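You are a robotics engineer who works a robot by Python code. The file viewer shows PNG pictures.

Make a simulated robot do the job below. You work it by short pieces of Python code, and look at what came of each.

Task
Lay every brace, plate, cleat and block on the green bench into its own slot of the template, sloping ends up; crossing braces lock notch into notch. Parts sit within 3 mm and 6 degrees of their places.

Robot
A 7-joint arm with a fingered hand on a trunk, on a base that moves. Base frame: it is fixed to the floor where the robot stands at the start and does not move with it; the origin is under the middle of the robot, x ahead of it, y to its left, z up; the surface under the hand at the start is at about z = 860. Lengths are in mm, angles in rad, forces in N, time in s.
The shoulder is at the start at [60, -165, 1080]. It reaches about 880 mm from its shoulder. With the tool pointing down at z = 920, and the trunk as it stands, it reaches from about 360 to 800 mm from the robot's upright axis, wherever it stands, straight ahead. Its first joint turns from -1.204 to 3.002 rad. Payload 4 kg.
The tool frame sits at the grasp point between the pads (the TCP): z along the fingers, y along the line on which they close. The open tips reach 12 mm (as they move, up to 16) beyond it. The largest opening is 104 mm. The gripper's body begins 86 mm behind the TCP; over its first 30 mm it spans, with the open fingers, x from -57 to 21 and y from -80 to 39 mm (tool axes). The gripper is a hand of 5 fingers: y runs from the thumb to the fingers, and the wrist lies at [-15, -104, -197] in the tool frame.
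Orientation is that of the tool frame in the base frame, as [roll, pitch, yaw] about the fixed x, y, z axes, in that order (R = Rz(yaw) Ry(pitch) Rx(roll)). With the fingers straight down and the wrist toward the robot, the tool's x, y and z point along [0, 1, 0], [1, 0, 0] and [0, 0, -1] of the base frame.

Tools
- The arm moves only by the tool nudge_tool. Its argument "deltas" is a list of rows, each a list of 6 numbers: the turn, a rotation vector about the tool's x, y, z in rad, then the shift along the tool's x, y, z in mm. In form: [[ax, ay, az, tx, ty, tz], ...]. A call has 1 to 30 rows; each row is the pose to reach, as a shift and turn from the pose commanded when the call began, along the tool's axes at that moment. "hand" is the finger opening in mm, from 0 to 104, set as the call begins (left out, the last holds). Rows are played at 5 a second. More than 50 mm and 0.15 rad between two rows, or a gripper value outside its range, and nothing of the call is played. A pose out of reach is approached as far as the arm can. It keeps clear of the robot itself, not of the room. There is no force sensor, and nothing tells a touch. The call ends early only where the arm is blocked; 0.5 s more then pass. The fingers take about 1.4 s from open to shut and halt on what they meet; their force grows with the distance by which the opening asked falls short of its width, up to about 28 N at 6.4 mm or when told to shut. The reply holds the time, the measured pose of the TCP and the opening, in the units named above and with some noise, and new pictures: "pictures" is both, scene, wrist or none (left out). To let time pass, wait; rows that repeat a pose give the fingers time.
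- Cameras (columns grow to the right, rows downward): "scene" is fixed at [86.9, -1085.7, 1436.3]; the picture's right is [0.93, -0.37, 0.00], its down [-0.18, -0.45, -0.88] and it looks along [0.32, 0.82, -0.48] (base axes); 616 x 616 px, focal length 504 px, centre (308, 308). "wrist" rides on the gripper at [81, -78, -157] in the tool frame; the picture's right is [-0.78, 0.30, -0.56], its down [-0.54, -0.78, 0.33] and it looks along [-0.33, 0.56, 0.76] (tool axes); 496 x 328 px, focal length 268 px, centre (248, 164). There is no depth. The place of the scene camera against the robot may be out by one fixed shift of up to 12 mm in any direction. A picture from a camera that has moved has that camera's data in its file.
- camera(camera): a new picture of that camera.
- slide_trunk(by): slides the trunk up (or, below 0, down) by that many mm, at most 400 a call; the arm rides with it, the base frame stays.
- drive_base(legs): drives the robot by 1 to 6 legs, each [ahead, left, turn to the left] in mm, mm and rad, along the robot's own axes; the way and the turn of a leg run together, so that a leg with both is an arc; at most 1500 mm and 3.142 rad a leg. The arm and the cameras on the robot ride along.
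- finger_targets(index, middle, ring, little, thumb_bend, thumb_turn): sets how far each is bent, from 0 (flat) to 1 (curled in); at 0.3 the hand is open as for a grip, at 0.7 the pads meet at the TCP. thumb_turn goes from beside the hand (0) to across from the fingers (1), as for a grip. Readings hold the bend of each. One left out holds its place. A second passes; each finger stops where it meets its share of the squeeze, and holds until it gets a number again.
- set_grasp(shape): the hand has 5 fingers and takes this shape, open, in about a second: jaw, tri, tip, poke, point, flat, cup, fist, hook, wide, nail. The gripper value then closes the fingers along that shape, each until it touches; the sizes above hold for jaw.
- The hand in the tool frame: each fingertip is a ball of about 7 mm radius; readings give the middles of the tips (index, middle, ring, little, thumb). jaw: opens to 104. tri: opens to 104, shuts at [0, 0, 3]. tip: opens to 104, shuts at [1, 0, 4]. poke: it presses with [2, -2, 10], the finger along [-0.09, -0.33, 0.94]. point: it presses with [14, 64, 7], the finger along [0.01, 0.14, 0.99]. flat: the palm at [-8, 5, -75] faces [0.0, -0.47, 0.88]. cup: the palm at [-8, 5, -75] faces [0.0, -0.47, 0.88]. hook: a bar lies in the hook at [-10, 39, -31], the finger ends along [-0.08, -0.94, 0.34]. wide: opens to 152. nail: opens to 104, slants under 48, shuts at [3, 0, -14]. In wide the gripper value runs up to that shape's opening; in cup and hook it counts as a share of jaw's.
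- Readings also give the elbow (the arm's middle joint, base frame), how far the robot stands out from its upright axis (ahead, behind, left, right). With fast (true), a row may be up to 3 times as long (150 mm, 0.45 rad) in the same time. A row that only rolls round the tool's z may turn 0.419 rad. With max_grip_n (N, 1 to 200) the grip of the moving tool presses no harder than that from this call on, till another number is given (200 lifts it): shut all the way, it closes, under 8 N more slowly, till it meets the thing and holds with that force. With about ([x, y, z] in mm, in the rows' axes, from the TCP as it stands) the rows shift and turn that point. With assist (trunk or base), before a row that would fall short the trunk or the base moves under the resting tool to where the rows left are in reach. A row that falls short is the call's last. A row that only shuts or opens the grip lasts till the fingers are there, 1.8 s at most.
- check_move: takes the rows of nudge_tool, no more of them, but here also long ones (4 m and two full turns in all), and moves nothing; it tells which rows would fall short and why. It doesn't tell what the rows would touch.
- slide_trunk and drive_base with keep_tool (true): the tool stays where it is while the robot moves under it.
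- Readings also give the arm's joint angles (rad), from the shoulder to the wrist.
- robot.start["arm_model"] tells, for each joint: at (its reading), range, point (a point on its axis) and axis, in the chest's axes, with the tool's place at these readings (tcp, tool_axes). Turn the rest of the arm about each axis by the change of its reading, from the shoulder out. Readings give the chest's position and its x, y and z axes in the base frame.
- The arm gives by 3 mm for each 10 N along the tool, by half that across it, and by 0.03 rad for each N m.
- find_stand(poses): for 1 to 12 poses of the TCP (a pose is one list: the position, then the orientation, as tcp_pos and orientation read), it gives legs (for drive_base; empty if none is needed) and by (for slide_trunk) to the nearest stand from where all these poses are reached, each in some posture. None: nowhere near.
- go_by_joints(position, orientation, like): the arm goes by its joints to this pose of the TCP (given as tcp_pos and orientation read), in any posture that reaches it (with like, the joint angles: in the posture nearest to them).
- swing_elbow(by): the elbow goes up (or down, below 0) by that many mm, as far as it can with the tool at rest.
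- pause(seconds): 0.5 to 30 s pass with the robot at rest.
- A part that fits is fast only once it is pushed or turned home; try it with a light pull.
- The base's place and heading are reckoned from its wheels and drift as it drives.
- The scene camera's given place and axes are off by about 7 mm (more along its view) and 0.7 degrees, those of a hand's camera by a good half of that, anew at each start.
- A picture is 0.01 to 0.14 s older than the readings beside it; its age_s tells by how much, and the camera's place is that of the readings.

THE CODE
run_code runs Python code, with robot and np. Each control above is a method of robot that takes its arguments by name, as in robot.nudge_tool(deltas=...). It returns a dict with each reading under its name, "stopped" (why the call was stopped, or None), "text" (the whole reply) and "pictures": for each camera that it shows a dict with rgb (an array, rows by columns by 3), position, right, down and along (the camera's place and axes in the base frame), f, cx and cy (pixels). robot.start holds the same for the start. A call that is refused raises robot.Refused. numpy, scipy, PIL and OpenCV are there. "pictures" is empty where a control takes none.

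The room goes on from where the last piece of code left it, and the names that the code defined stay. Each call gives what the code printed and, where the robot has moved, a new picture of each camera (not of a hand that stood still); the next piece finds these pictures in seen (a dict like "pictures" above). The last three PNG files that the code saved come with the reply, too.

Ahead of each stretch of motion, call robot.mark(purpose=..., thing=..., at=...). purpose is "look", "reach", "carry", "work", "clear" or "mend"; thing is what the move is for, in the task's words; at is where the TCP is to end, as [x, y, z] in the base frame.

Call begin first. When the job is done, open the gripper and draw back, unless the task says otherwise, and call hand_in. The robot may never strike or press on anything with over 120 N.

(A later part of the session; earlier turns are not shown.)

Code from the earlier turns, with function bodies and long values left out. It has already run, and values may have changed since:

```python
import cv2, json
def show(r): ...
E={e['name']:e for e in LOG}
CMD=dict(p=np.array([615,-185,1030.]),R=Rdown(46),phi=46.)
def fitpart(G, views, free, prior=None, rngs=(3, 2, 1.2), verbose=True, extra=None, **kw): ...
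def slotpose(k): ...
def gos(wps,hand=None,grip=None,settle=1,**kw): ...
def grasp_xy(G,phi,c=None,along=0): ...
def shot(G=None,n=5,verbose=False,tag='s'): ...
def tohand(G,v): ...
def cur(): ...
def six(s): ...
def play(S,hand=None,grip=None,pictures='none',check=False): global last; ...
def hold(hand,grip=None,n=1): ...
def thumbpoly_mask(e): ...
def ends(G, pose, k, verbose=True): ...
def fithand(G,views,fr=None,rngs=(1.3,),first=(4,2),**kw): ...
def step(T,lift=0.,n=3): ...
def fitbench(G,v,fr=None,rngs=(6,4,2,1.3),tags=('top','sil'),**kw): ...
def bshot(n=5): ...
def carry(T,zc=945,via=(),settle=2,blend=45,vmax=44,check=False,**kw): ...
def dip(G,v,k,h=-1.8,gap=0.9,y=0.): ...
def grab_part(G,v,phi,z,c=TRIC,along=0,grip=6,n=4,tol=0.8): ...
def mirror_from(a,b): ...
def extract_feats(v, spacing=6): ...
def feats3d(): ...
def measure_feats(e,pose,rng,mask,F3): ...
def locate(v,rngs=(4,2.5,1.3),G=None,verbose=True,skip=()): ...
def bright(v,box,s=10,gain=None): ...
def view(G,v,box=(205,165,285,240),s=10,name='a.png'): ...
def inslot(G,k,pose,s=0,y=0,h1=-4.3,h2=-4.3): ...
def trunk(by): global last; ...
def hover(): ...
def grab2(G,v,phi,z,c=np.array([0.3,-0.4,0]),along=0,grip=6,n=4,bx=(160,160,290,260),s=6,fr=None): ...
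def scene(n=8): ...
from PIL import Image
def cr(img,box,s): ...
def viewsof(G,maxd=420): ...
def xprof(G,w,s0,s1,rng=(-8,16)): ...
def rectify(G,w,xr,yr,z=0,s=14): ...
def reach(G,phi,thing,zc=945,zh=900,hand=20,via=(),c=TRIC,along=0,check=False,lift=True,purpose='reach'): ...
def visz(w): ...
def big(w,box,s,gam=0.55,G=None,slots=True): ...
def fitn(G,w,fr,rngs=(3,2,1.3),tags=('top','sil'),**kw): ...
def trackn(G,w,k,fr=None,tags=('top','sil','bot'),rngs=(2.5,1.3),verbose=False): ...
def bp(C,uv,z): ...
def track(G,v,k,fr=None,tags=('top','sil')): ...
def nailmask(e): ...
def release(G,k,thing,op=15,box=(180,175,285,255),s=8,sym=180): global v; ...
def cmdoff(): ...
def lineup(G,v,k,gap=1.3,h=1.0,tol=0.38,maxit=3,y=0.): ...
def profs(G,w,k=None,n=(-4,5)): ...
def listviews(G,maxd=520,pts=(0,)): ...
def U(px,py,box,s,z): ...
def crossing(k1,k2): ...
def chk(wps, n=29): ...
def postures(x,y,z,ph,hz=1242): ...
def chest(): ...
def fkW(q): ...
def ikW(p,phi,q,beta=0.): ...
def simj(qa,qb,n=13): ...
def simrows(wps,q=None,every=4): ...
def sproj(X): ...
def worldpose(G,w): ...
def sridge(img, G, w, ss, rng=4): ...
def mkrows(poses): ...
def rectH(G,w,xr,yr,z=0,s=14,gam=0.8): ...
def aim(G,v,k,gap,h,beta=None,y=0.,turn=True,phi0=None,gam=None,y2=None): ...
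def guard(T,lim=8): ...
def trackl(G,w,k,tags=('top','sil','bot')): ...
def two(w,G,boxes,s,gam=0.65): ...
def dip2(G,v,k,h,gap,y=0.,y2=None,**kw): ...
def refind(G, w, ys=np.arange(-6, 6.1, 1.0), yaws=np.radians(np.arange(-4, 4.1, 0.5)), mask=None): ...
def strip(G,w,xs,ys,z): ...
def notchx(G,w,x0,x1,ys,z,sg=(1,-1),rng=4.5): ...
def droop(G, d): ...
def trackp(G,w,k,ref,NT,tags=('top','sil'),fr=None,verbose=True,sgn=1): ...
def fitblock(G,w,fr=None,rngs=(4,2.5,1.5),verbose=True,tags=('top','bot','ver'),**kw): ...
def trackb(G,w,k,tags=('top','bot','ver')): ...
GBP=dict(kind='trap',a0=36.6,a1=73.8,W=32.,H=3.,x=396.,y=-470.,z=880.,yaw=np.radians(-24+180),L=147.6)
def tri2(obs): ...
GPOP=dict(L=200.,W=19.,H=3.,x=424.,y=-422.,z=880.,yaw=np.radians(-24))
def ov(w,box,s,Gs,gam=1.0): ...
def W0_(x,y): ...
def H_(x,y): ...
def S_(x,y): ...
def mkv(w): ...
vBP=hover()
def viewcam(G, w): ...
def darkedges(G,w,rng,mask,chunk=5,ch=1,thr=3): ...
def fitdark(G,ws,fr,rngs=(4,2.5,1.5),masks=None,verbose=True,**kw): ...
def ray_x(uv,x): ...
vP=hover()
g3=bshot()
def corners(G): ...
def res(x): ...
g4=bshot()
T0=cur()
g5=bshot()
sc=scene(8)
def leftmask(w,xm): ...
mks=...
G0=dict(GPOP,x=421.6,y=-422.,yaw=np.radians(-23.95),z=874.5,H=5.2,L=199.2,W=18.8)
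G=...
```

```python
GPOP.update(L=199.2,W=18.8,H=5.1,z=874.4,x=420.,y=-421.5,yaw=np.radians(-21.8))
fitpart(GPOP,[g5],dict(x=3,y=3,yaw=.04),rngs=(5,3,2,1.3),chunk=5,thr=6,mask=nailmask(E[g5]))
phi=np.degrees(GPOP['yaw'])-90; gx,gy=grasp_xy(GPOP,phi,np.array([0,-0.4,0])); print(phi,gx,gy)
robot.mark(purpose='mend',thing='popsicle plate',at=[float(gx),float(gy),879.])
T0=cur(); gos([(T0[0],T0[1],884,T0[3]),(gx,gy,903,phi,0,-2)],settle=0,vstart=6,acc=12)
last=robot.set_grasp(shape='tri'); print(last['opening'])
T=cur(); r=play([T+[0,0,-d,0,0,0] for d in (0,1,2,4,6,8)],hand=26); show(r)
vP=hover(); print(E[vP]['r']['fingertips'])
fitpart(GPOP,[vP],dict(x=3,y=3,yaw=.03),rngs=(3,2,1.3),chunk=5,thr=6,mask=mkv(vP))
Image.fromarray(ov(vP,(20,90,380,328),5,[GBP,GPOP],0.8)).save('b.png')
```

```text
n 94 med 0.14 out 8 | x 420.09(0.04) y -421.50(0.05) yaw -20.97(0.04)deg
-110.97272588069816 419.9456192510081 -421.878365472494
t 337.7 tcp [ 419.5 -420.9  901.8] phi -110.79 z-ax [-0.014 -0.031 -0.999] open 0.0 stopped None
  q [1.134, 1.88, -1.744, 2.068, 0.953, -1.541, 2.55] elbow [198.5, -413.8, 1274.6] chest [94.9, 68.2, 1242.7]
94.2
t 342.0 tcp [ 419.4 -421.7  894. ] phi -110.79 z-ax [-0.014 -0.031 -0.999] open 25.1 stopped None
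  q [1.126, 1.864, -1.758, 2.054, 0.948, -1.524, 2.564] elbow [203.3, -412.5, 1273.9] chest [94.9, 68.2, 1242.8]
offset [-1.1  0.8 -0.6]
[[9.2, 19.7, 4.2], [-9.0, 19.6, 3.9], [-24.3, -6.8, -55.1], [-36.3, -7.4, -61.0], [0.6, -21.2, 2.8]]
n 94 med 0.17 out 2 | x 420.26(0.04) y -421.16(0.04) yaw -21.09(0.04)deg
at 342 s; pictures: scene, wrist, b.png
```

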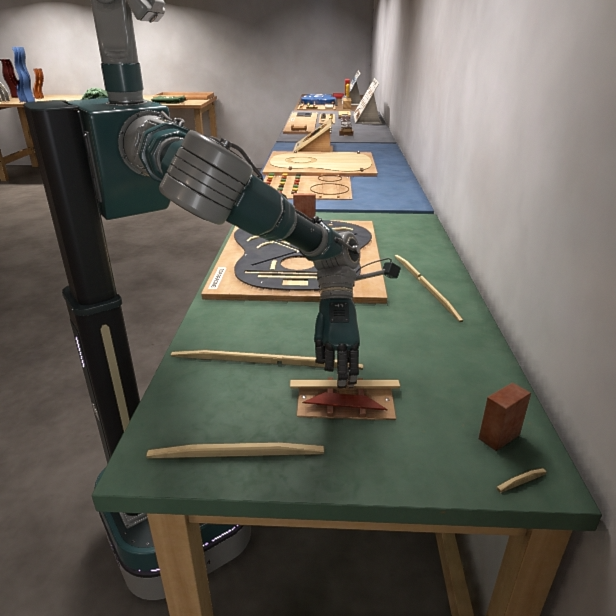

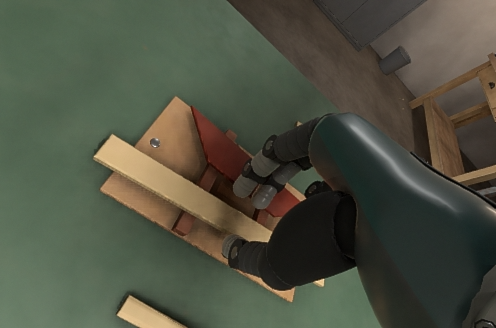

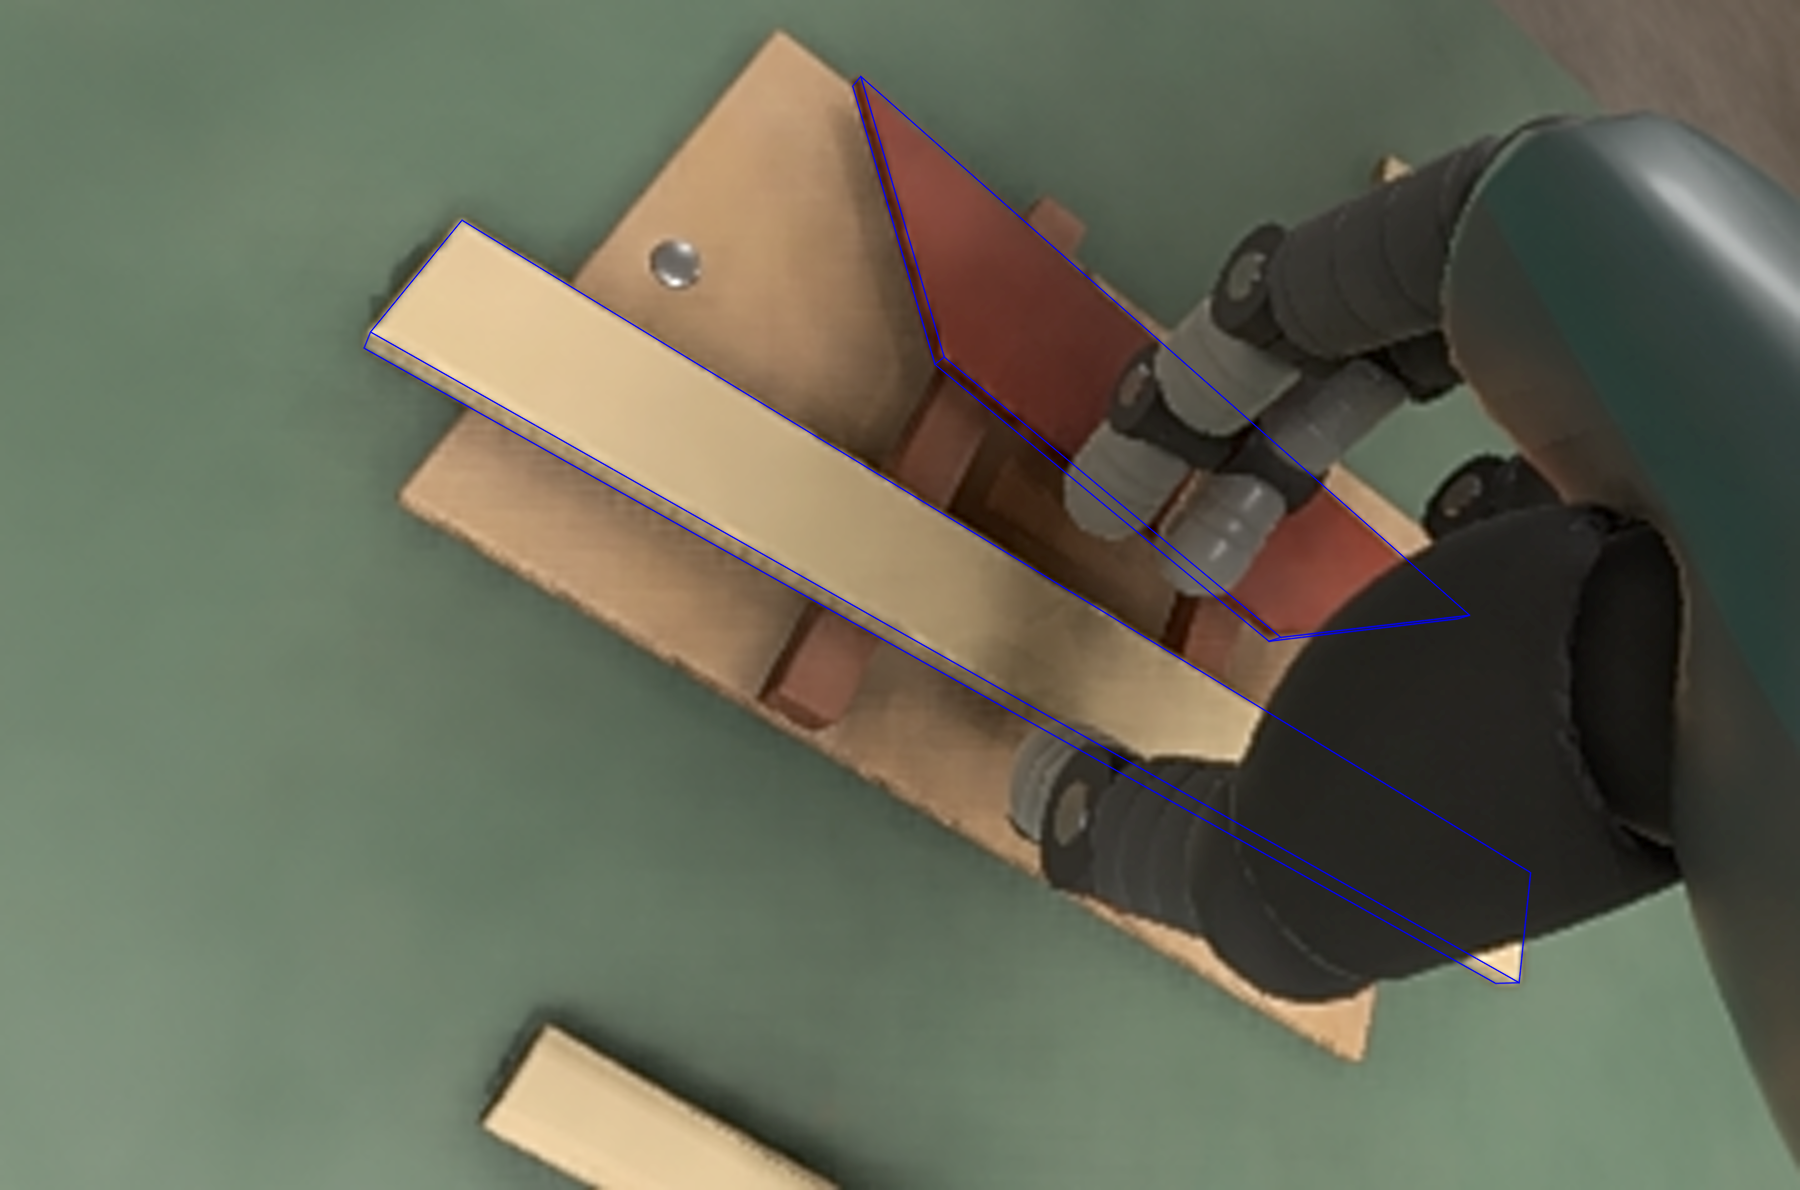

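```python
def descend6(G,w,phi,z,c,gam=0.,beta=0.,along=0,hand=None):
    bias=E[w]['pose'][0]-E[w]['cmd'][0]; gq=grasp_xy(G,phi,c,along)-bias[:2]
    return gos([(gq[0],gq[1],(CMD['p'][2]+z)/2,phi,beta,gam),(gq[0],gq[1],z,phi,beta,gam)],hand=hand,settle=1,vend=5,acc=8)
phi=np.degrees(GPOP['yaw'])-90
descend6(GPOP,vP,phi,879.0,np.array([0,-0.3,0]),gam=-2)
g=bshot(); print(E[g]['pose'][0],E[g]['r']['fingertips'])
GH=tohand(GPOP,g); print({k:round(float(GH[k]),3) for k in('x','y','z','yaw','pit','rol')})
def mk2(w):
    m=mkv(w); m[278:300,305:345]=1; return m
fitpart(GH,[g],dict(x=2,y=2,yaw=.02),rngs=(3,2,1.3),chunk=5,thr=6,mask=mkv(g))
Image.fromarray(ov(g,(80,100,370,310),6,[GH],0.8)).save('b.png')
```

```text
t 342.9 tcp [ 422.  -421.6  878.8] phi -110.79 z-ax [-0.015 -0.032 -0.999] open 25.1 stopped None
  q [1.108, 1.829, -1.785, 2.026, 0.935, -1.491, 2.594] elbow [213.5, -411.8, 1268.0] chest [94.9, 68.2, 1242.8]
[ 421.00716992 -420.86156876  878.68400636] [[9.2, 19.7, 4.2], [-9.0, 19.6, 3.9], [-24.3, -6.8, -55.1], [-36.3, -7.4, -61.0], [0.6, -21.2, 2.8]]
{'x': -0.587, 'y': 0.389, 'z': 4.302, 'yaw': -0.005, 'pit': -0.002, 'rol': 0.036}
n 90 med 0.15 out 14 | x 0.01(0.04) y 0.34(0.06) yaw -0.11(0.05)deg
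at 343 s; pictures: scene, wrist, b.png
```

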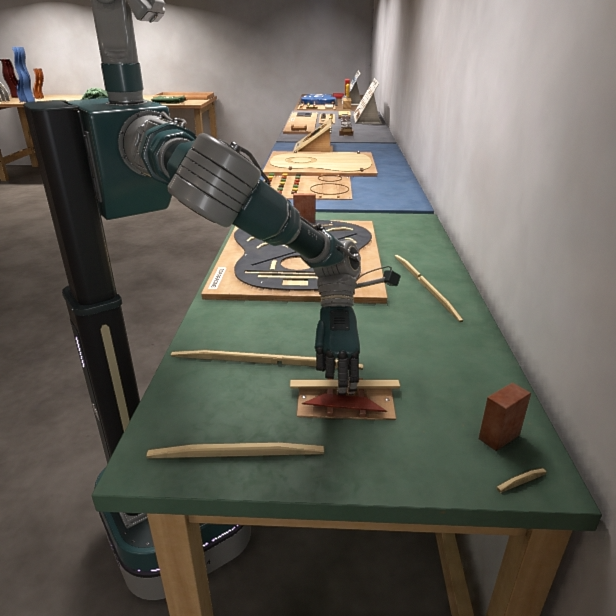

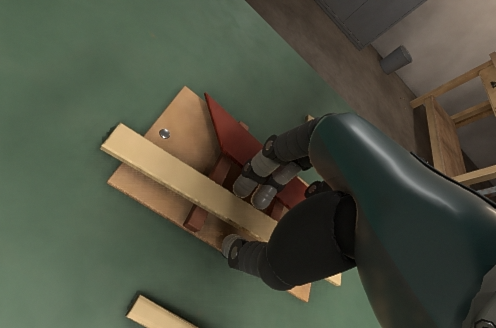

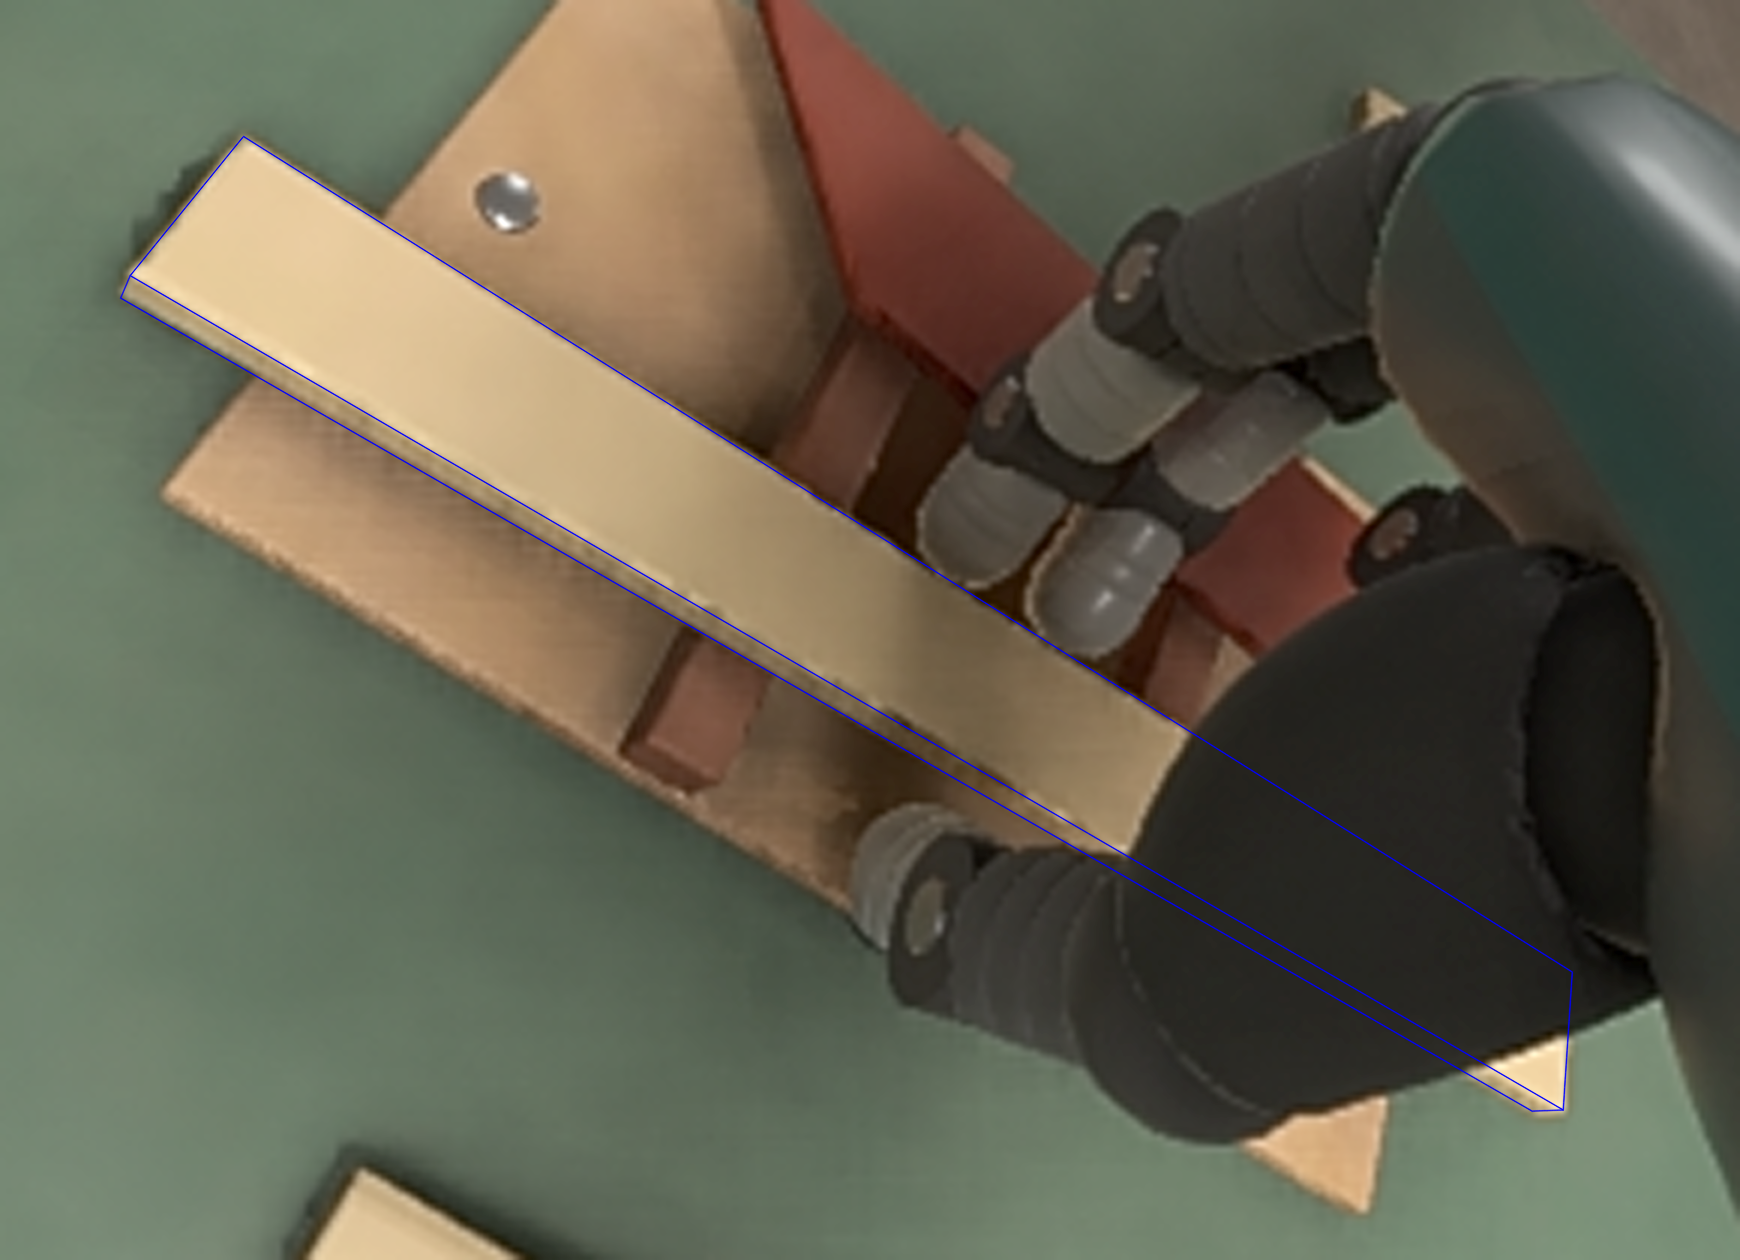

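```python
r=hold(0,grip=3,n=5)
g2=bshot(); G=dict(GH); fitpart(G,[g2],dict(x=2,y=2,yaw=.03),rngs=(3,2,1.3),chunk=5,thr=6,mask=mkv(g2))
Image.fromarray(ov(g2,(80,100,370,310),6,[G],0.8)).save('b.png')
```

```text
t 344.6 open 16.5 tips [[8.4, 14.6, 4.2], [-8.6, 15.1, 4.7], [0.2, -16.1, 2.5]]
n 83 med 0.14 out 11 | x 0.03(0.04) y -0.99(0.06) yaw 0.24(0.05)deg
at 345 s; pictures: scene, wrist, b.png
```

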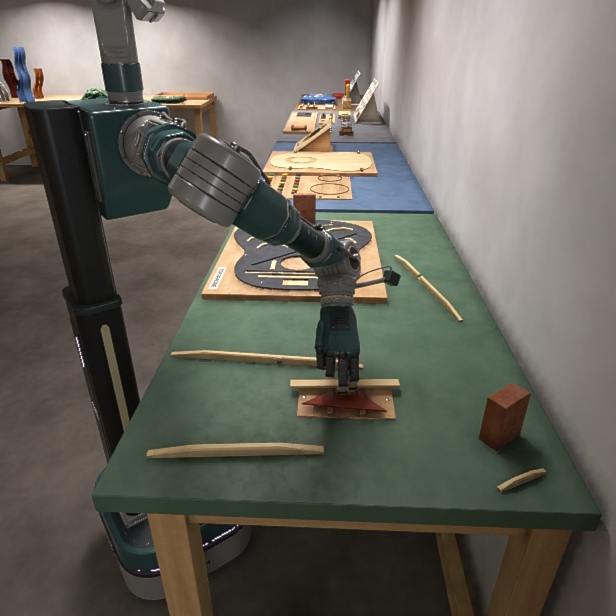

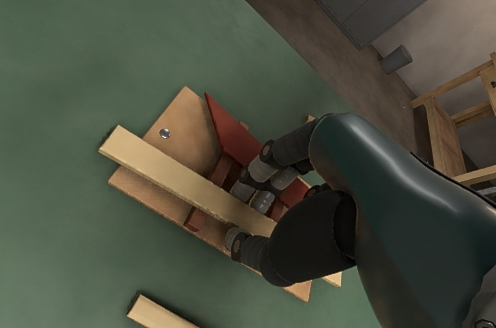

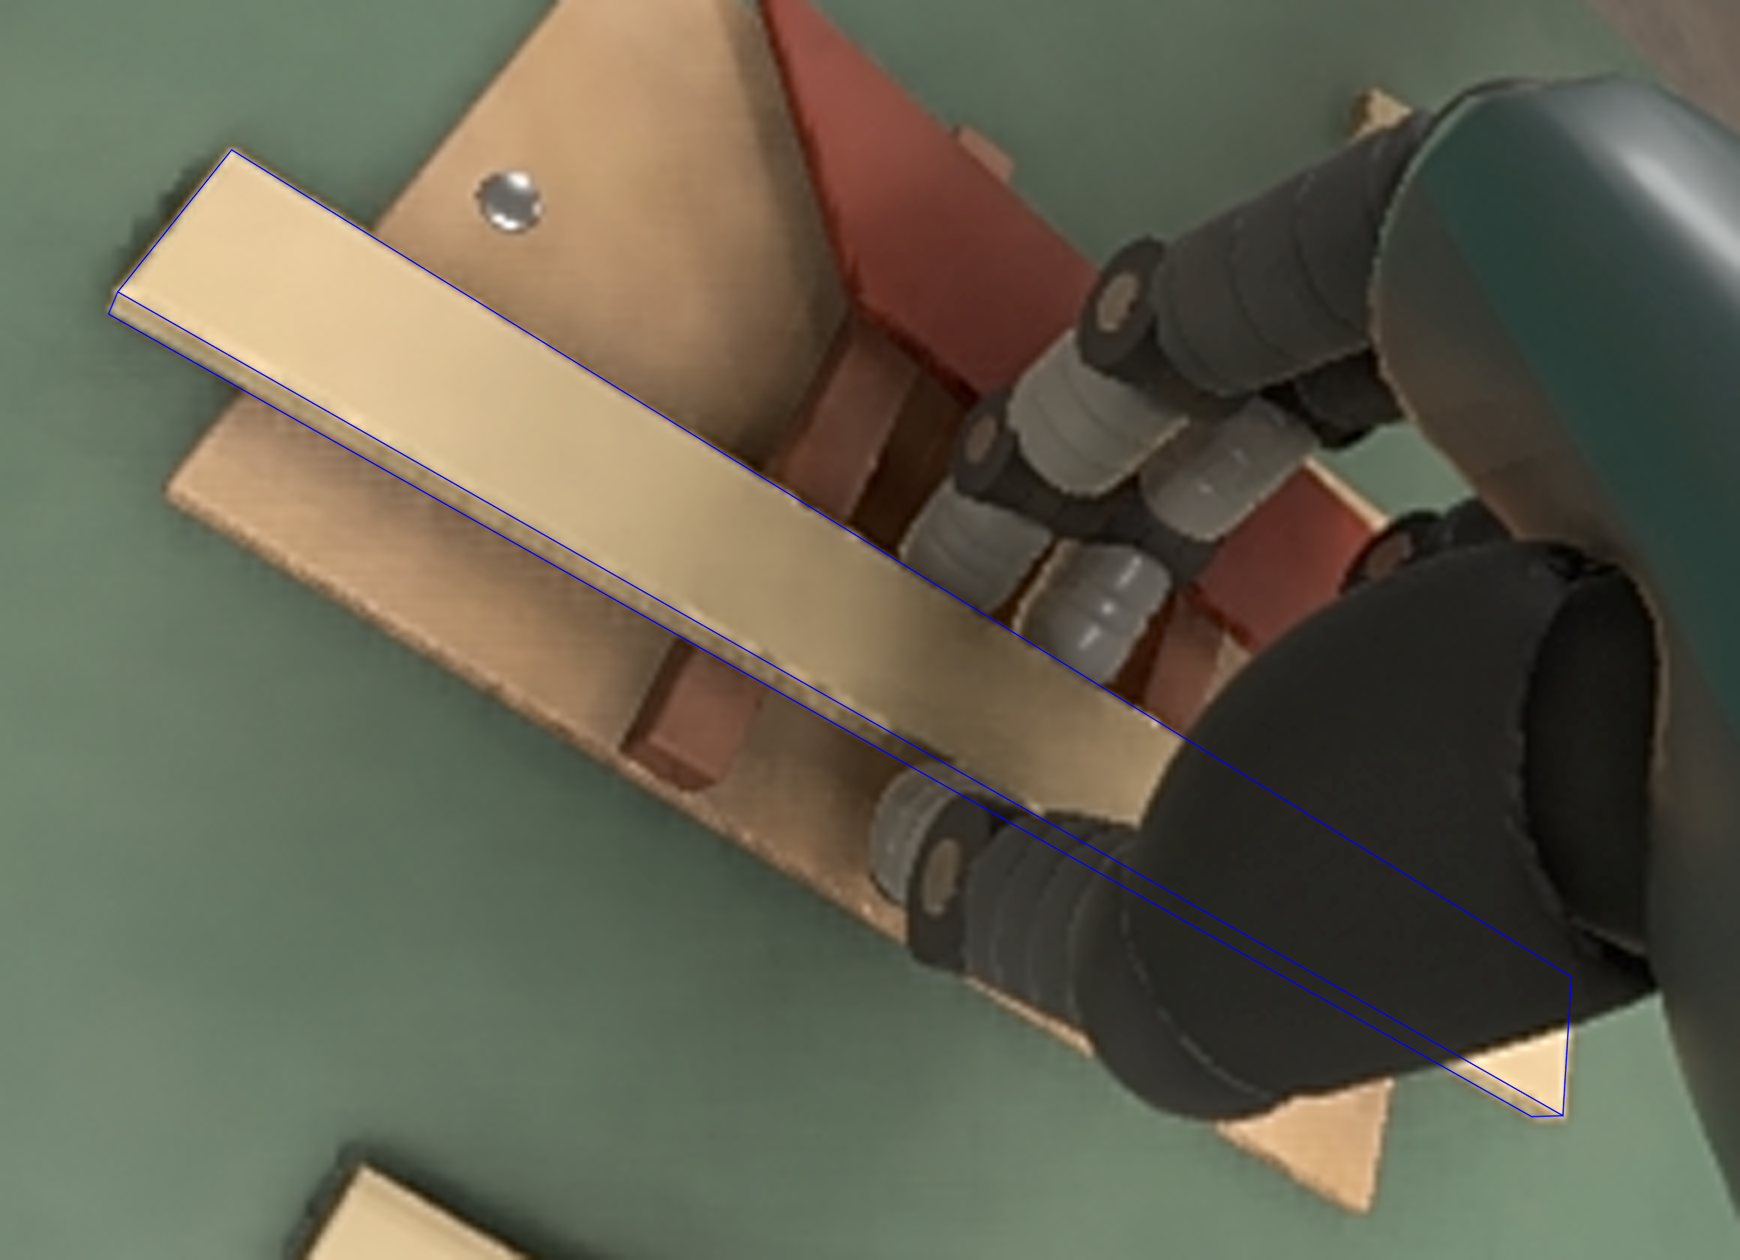

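```python
cS,aS=slotpose('POP'); GH=G
robot.mark(purpose='carry',thing='popsicle plate',at=[float(cS[0]),float(cS[1]),898.])
T0=cur(); play([T0+[0,0,d,0,0,0] for d in (2,5,9,14,18)])
g3=bshot(); print(E[g3]['r']['opening'],E[g3]['r']['fingertips'],E[g3]['pose'][0])
G=dict(GH); fitpart(G,[g3],dict(x=2,y=2,yaw=.02,pit=.02,rol=.05,z=1),rngs=(3,2,1.3),chunk=5,thr=6,mask=mkv(g3))
Image.fromarray(ov(g3,(80,100,370,310),6,[GH],0.8)).save('b.png')
sc=scene(8); Image.fromarray(cr(sc['rgb'],(280,355,415,425),12)).save('a.png')
```

```text
16.4 [[8.4, 14.6, 4.2], [-9.2, 14.2, 3.7], [-24.9, -5.9, -60.7], [-36.4, -6.8, -66.3], [1.0, -15.5, 3.2]] [ 420.04636624 -423.10118745  896.2343345 ]
n 82 med 0.07 out 0 | x 0.95(0.09) y 0.69(0.30) yaw -1.88(0.25)deg pit 1.45(0.53)deg rol -0.67(0.52)deg z 7.41(0.62)
at 346 s; pictures: scene, wrist, b.png, a.png
```

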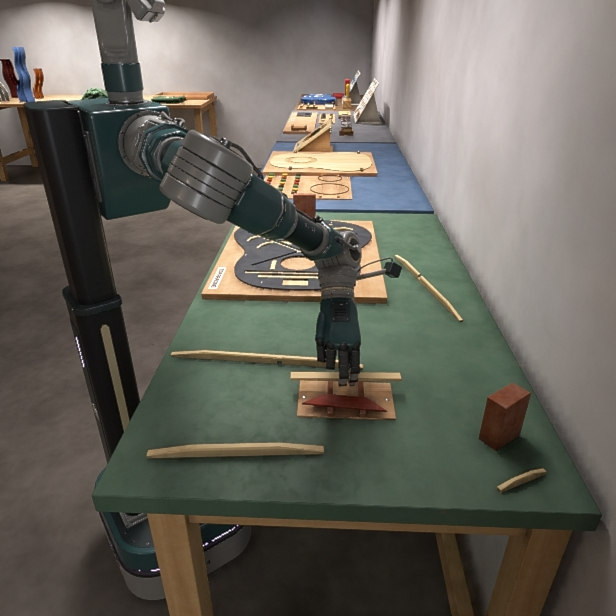

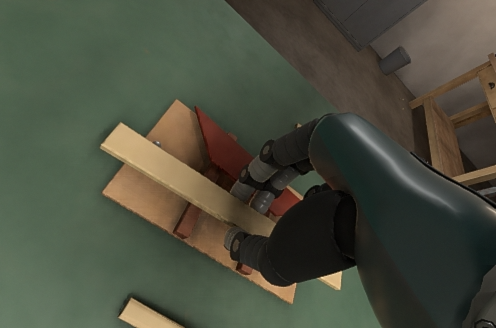

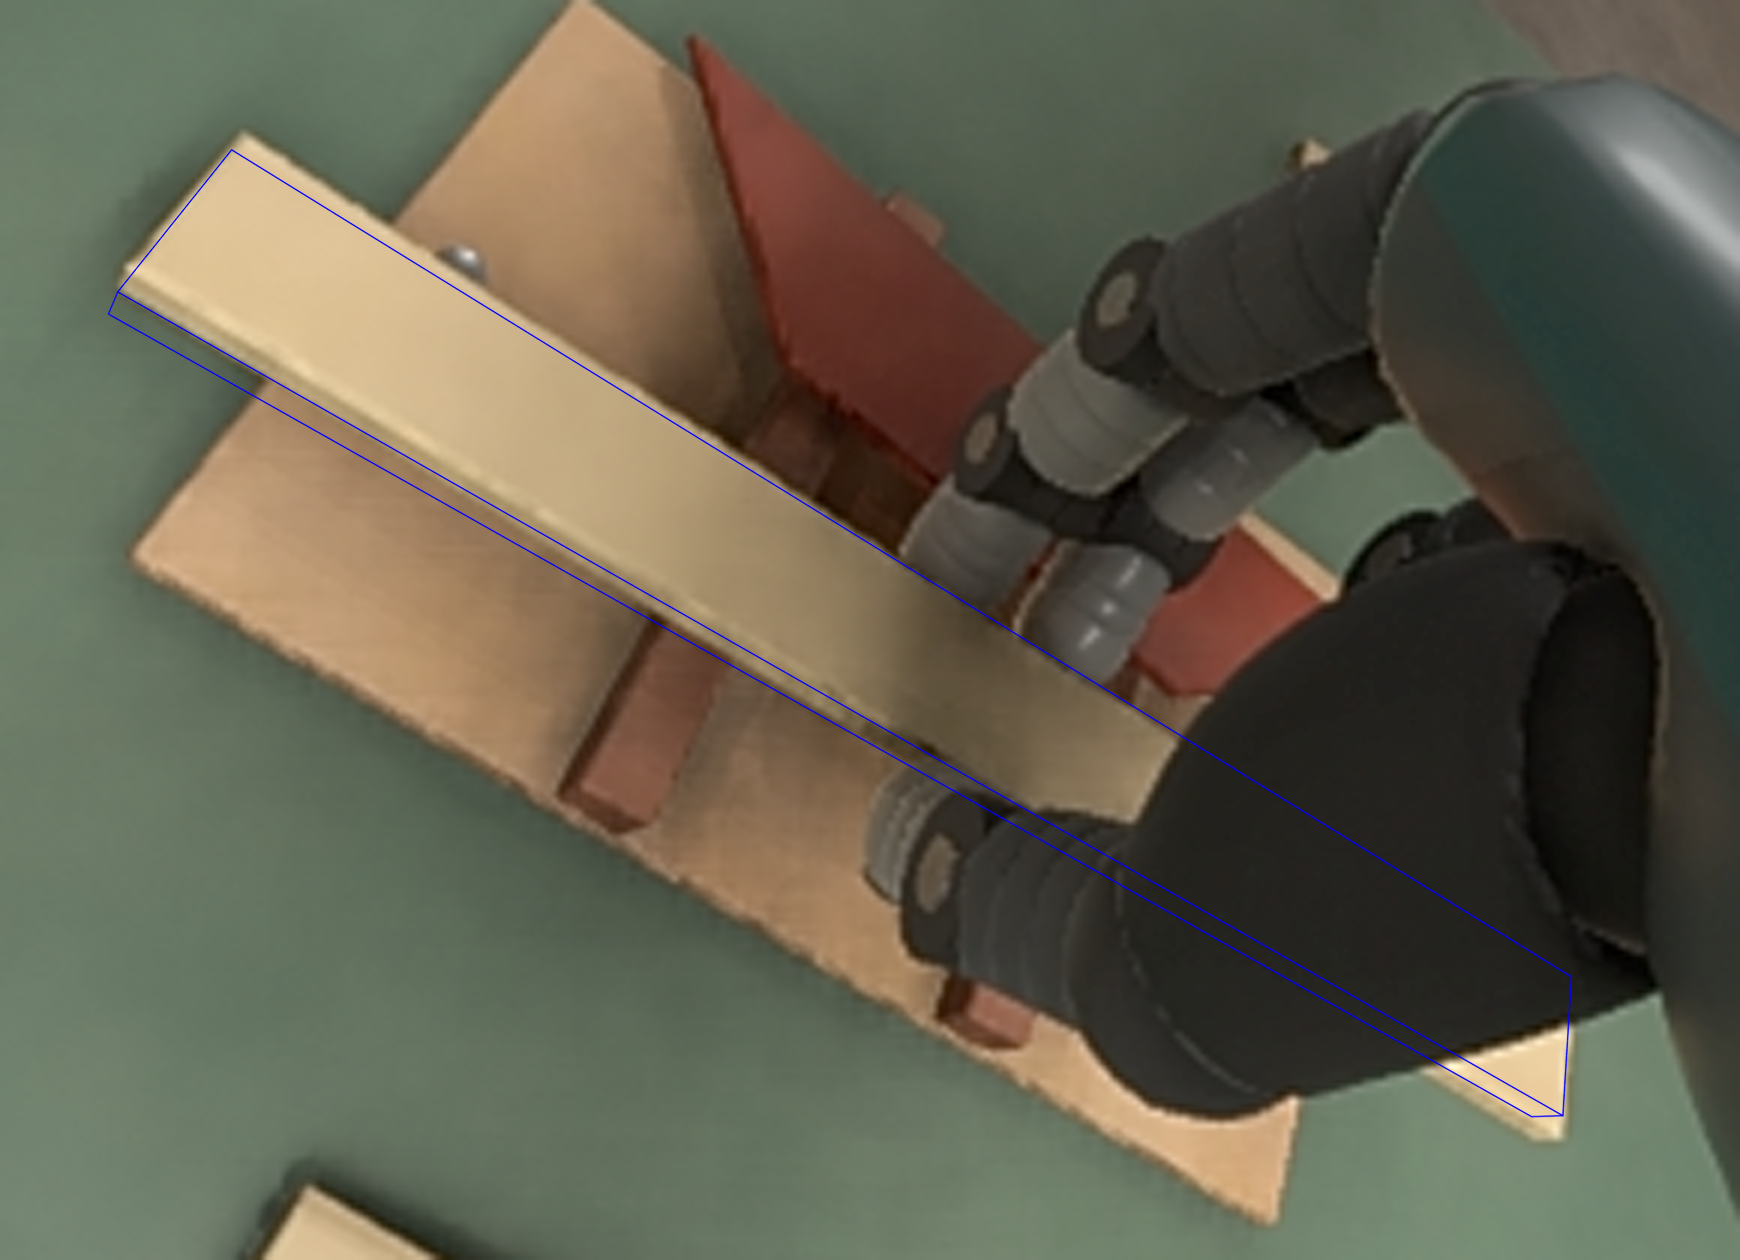

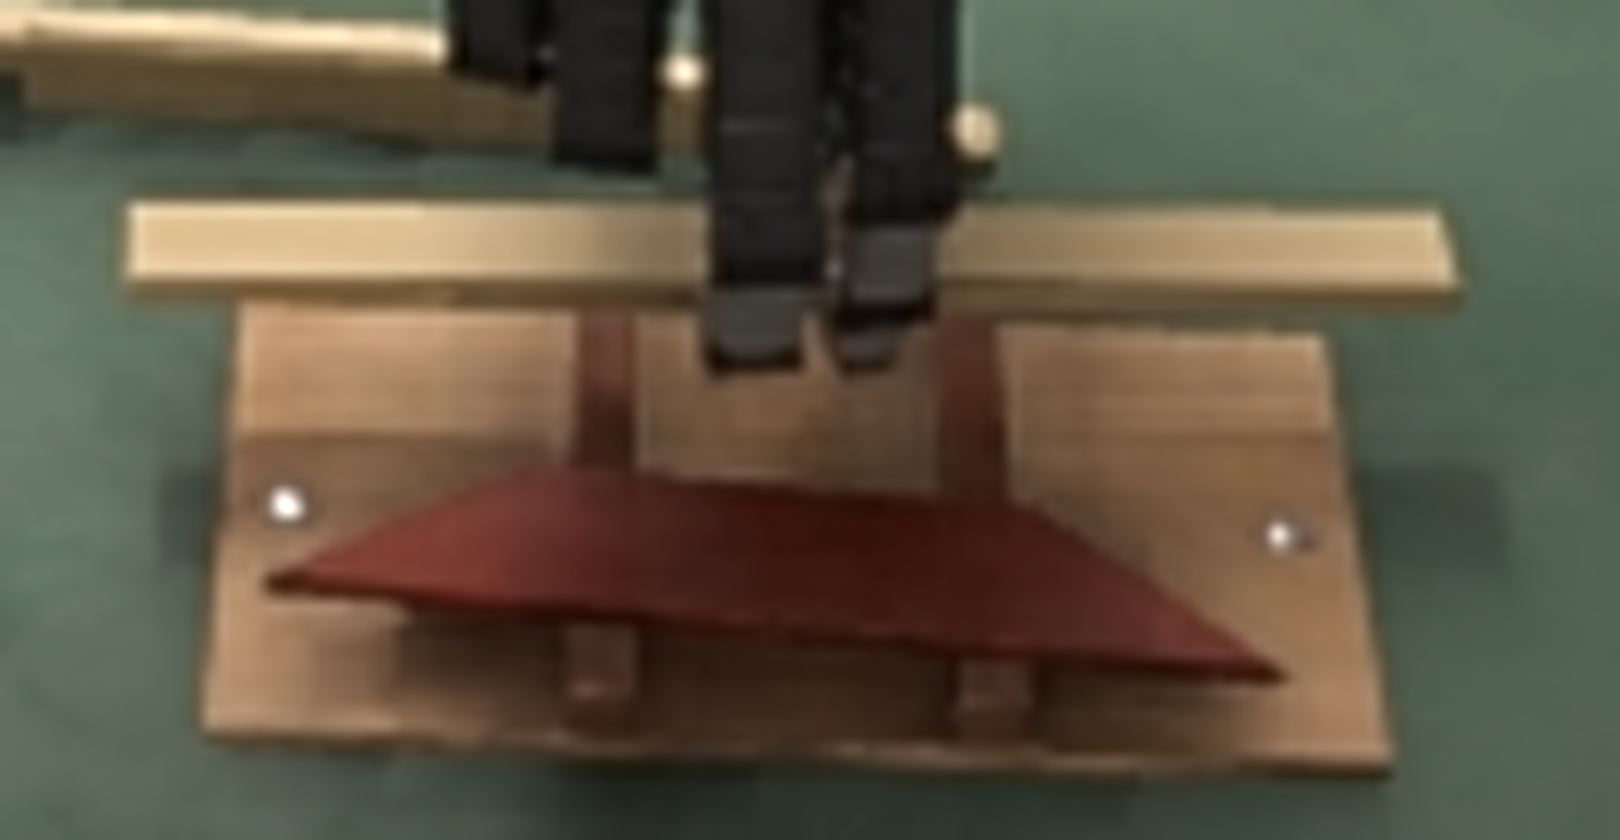

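```python
def mk3(w):
    m=mkv(w); cv2.fillPoly(m,[np.array([(318,281),(352,269),(352,302),(318,302)],np.int32)],1); return m
G=dict(GH,yaw=np.radians(-1.2),y=-0.8); G0=dict(GH)
fitpart(G0,[g2],dict(x=2,y=2,yaw=.02,L=1,W=.5,H=1),rngs=(2,1.3),chunk=4,thr=6,mask=mk3(g2))
G.update({k:G0[k] for k in('L','W','H','x')})
fitpart(G,[g3],dict(x=1,y=2,yaw=.03,pit=.02,rol=.03,z=1),rngs=(3,2,1.3),chunk=4,thr=6,mask=mk3(g3))
Image.fromarray(ov(g3,(80,100,370,310),6,[G],0.8)).save('b.png')
GH=G
T=aim(dict(GH,L=200.),None,'POP',1.5,6.,beta=5.5,phi0=66,gam=-2); print(T)
```

```text
n 119 med 0.07 out 2 | x -0.51(0.10) y -0.74(0.04) yaw 0.14(0.02)deg L 200.46(0.21) W 18.76(0.05) H 4.23(0.09)
n 119 med 0.07 out 1 | x -0.17(0.07) y -0.91(0.16) yaw -1.34(0.10)deg pit 0.11(0.22)deg rol 1.84(0.43)deg z 4.06(0.28)
[490.97965624  27.25319972 905.69402437  67.34139308   5.5         -2.        ]
at 346 s; pictures: b.png
```

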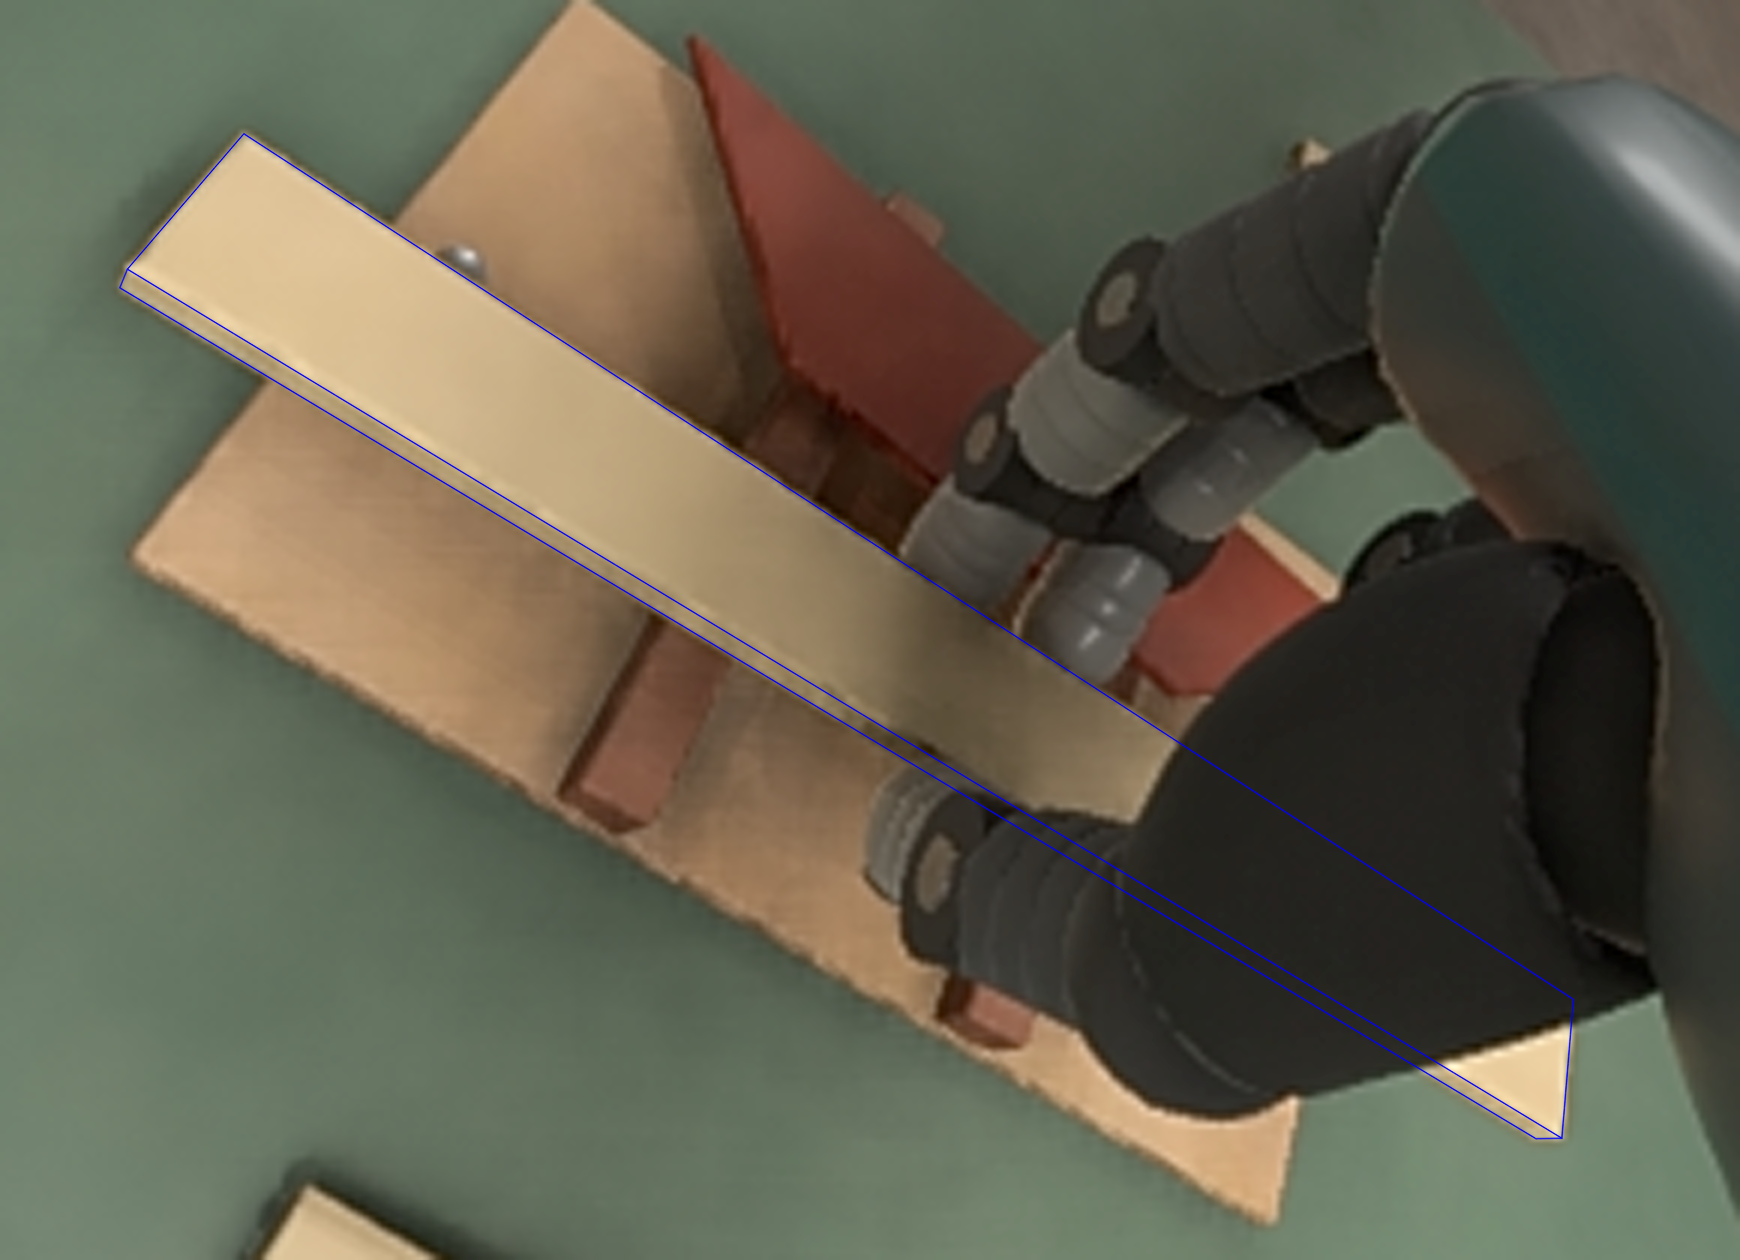

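```python
p=cur()
wp=[(p[0],p[1],925,p[3],0,-2),(560,-200,928,-40,1,-2),(560,-30,928,40,3,-2),(T[0],T[1],922,T[3],5.5,-2),T]
gos(wp,settle=2,blend=45,vstart=8,acc=10,vmax=42)
v=shot(GH,verbose=True); print(E[v]['r']['opening'],E[v]['r']['fingertips'])
G=dict(GH); fitpart(G,[v],dict(x=1,y=1,yaw=.02,pit=.02,rol=.03,z=1),rngs=(2,1.3),chunk=4,thr=6,mask=mk3(v))
ends(G,E[v]['pose'],'POP')
a,b=big(v,(80,100,370,310),6,G=G,gam=0.8); Image.fromarray(b).save('b.png')
```

```text
t 352.7 tcp [488.5  25.9 906.7] phi 67.53 z-ax [ 0.102 -0.003 -0.995] open 0.3 stopped None
  q [1.166, 1.33, -1.716, 2.375, 0.77, -0.646, 0.361] elbow [358.6, -367.1, 1203.1] chest [97.1, 69.7, 1244.2]
s137 n 167 0 med 0.06 out 0 vs readings [ 0.  -0.1 -0.4] [-0.3 -0.7 -0.4] sd [0.06 0.04 0.11] | vs cmd [-2.47 -0.93  0.3 ]
0.3 [[9.5, 4.3, 4.1], [-8.7, 3.2, 3.8], [-25.1, -7.5, -60.2], [-35.7, -8.1, -65.4], [0.9, -4.7, 2.7]]
n 4 med 0.06 out 0 | x -0.60(0.34) y -1.29(0.62) yaw -1.16(1.04)deg pit 0.27(1.12)deg rol 1.79(1.66)deg z 4.33(0.92)
POP lead gap -0.13 y -2.33 h 5.77 | tail gap 1.37 y -2.10 h 25.74 | turn 0.07 roll -0.4
at 354 s; pictures: scene, wrist, b.png
```

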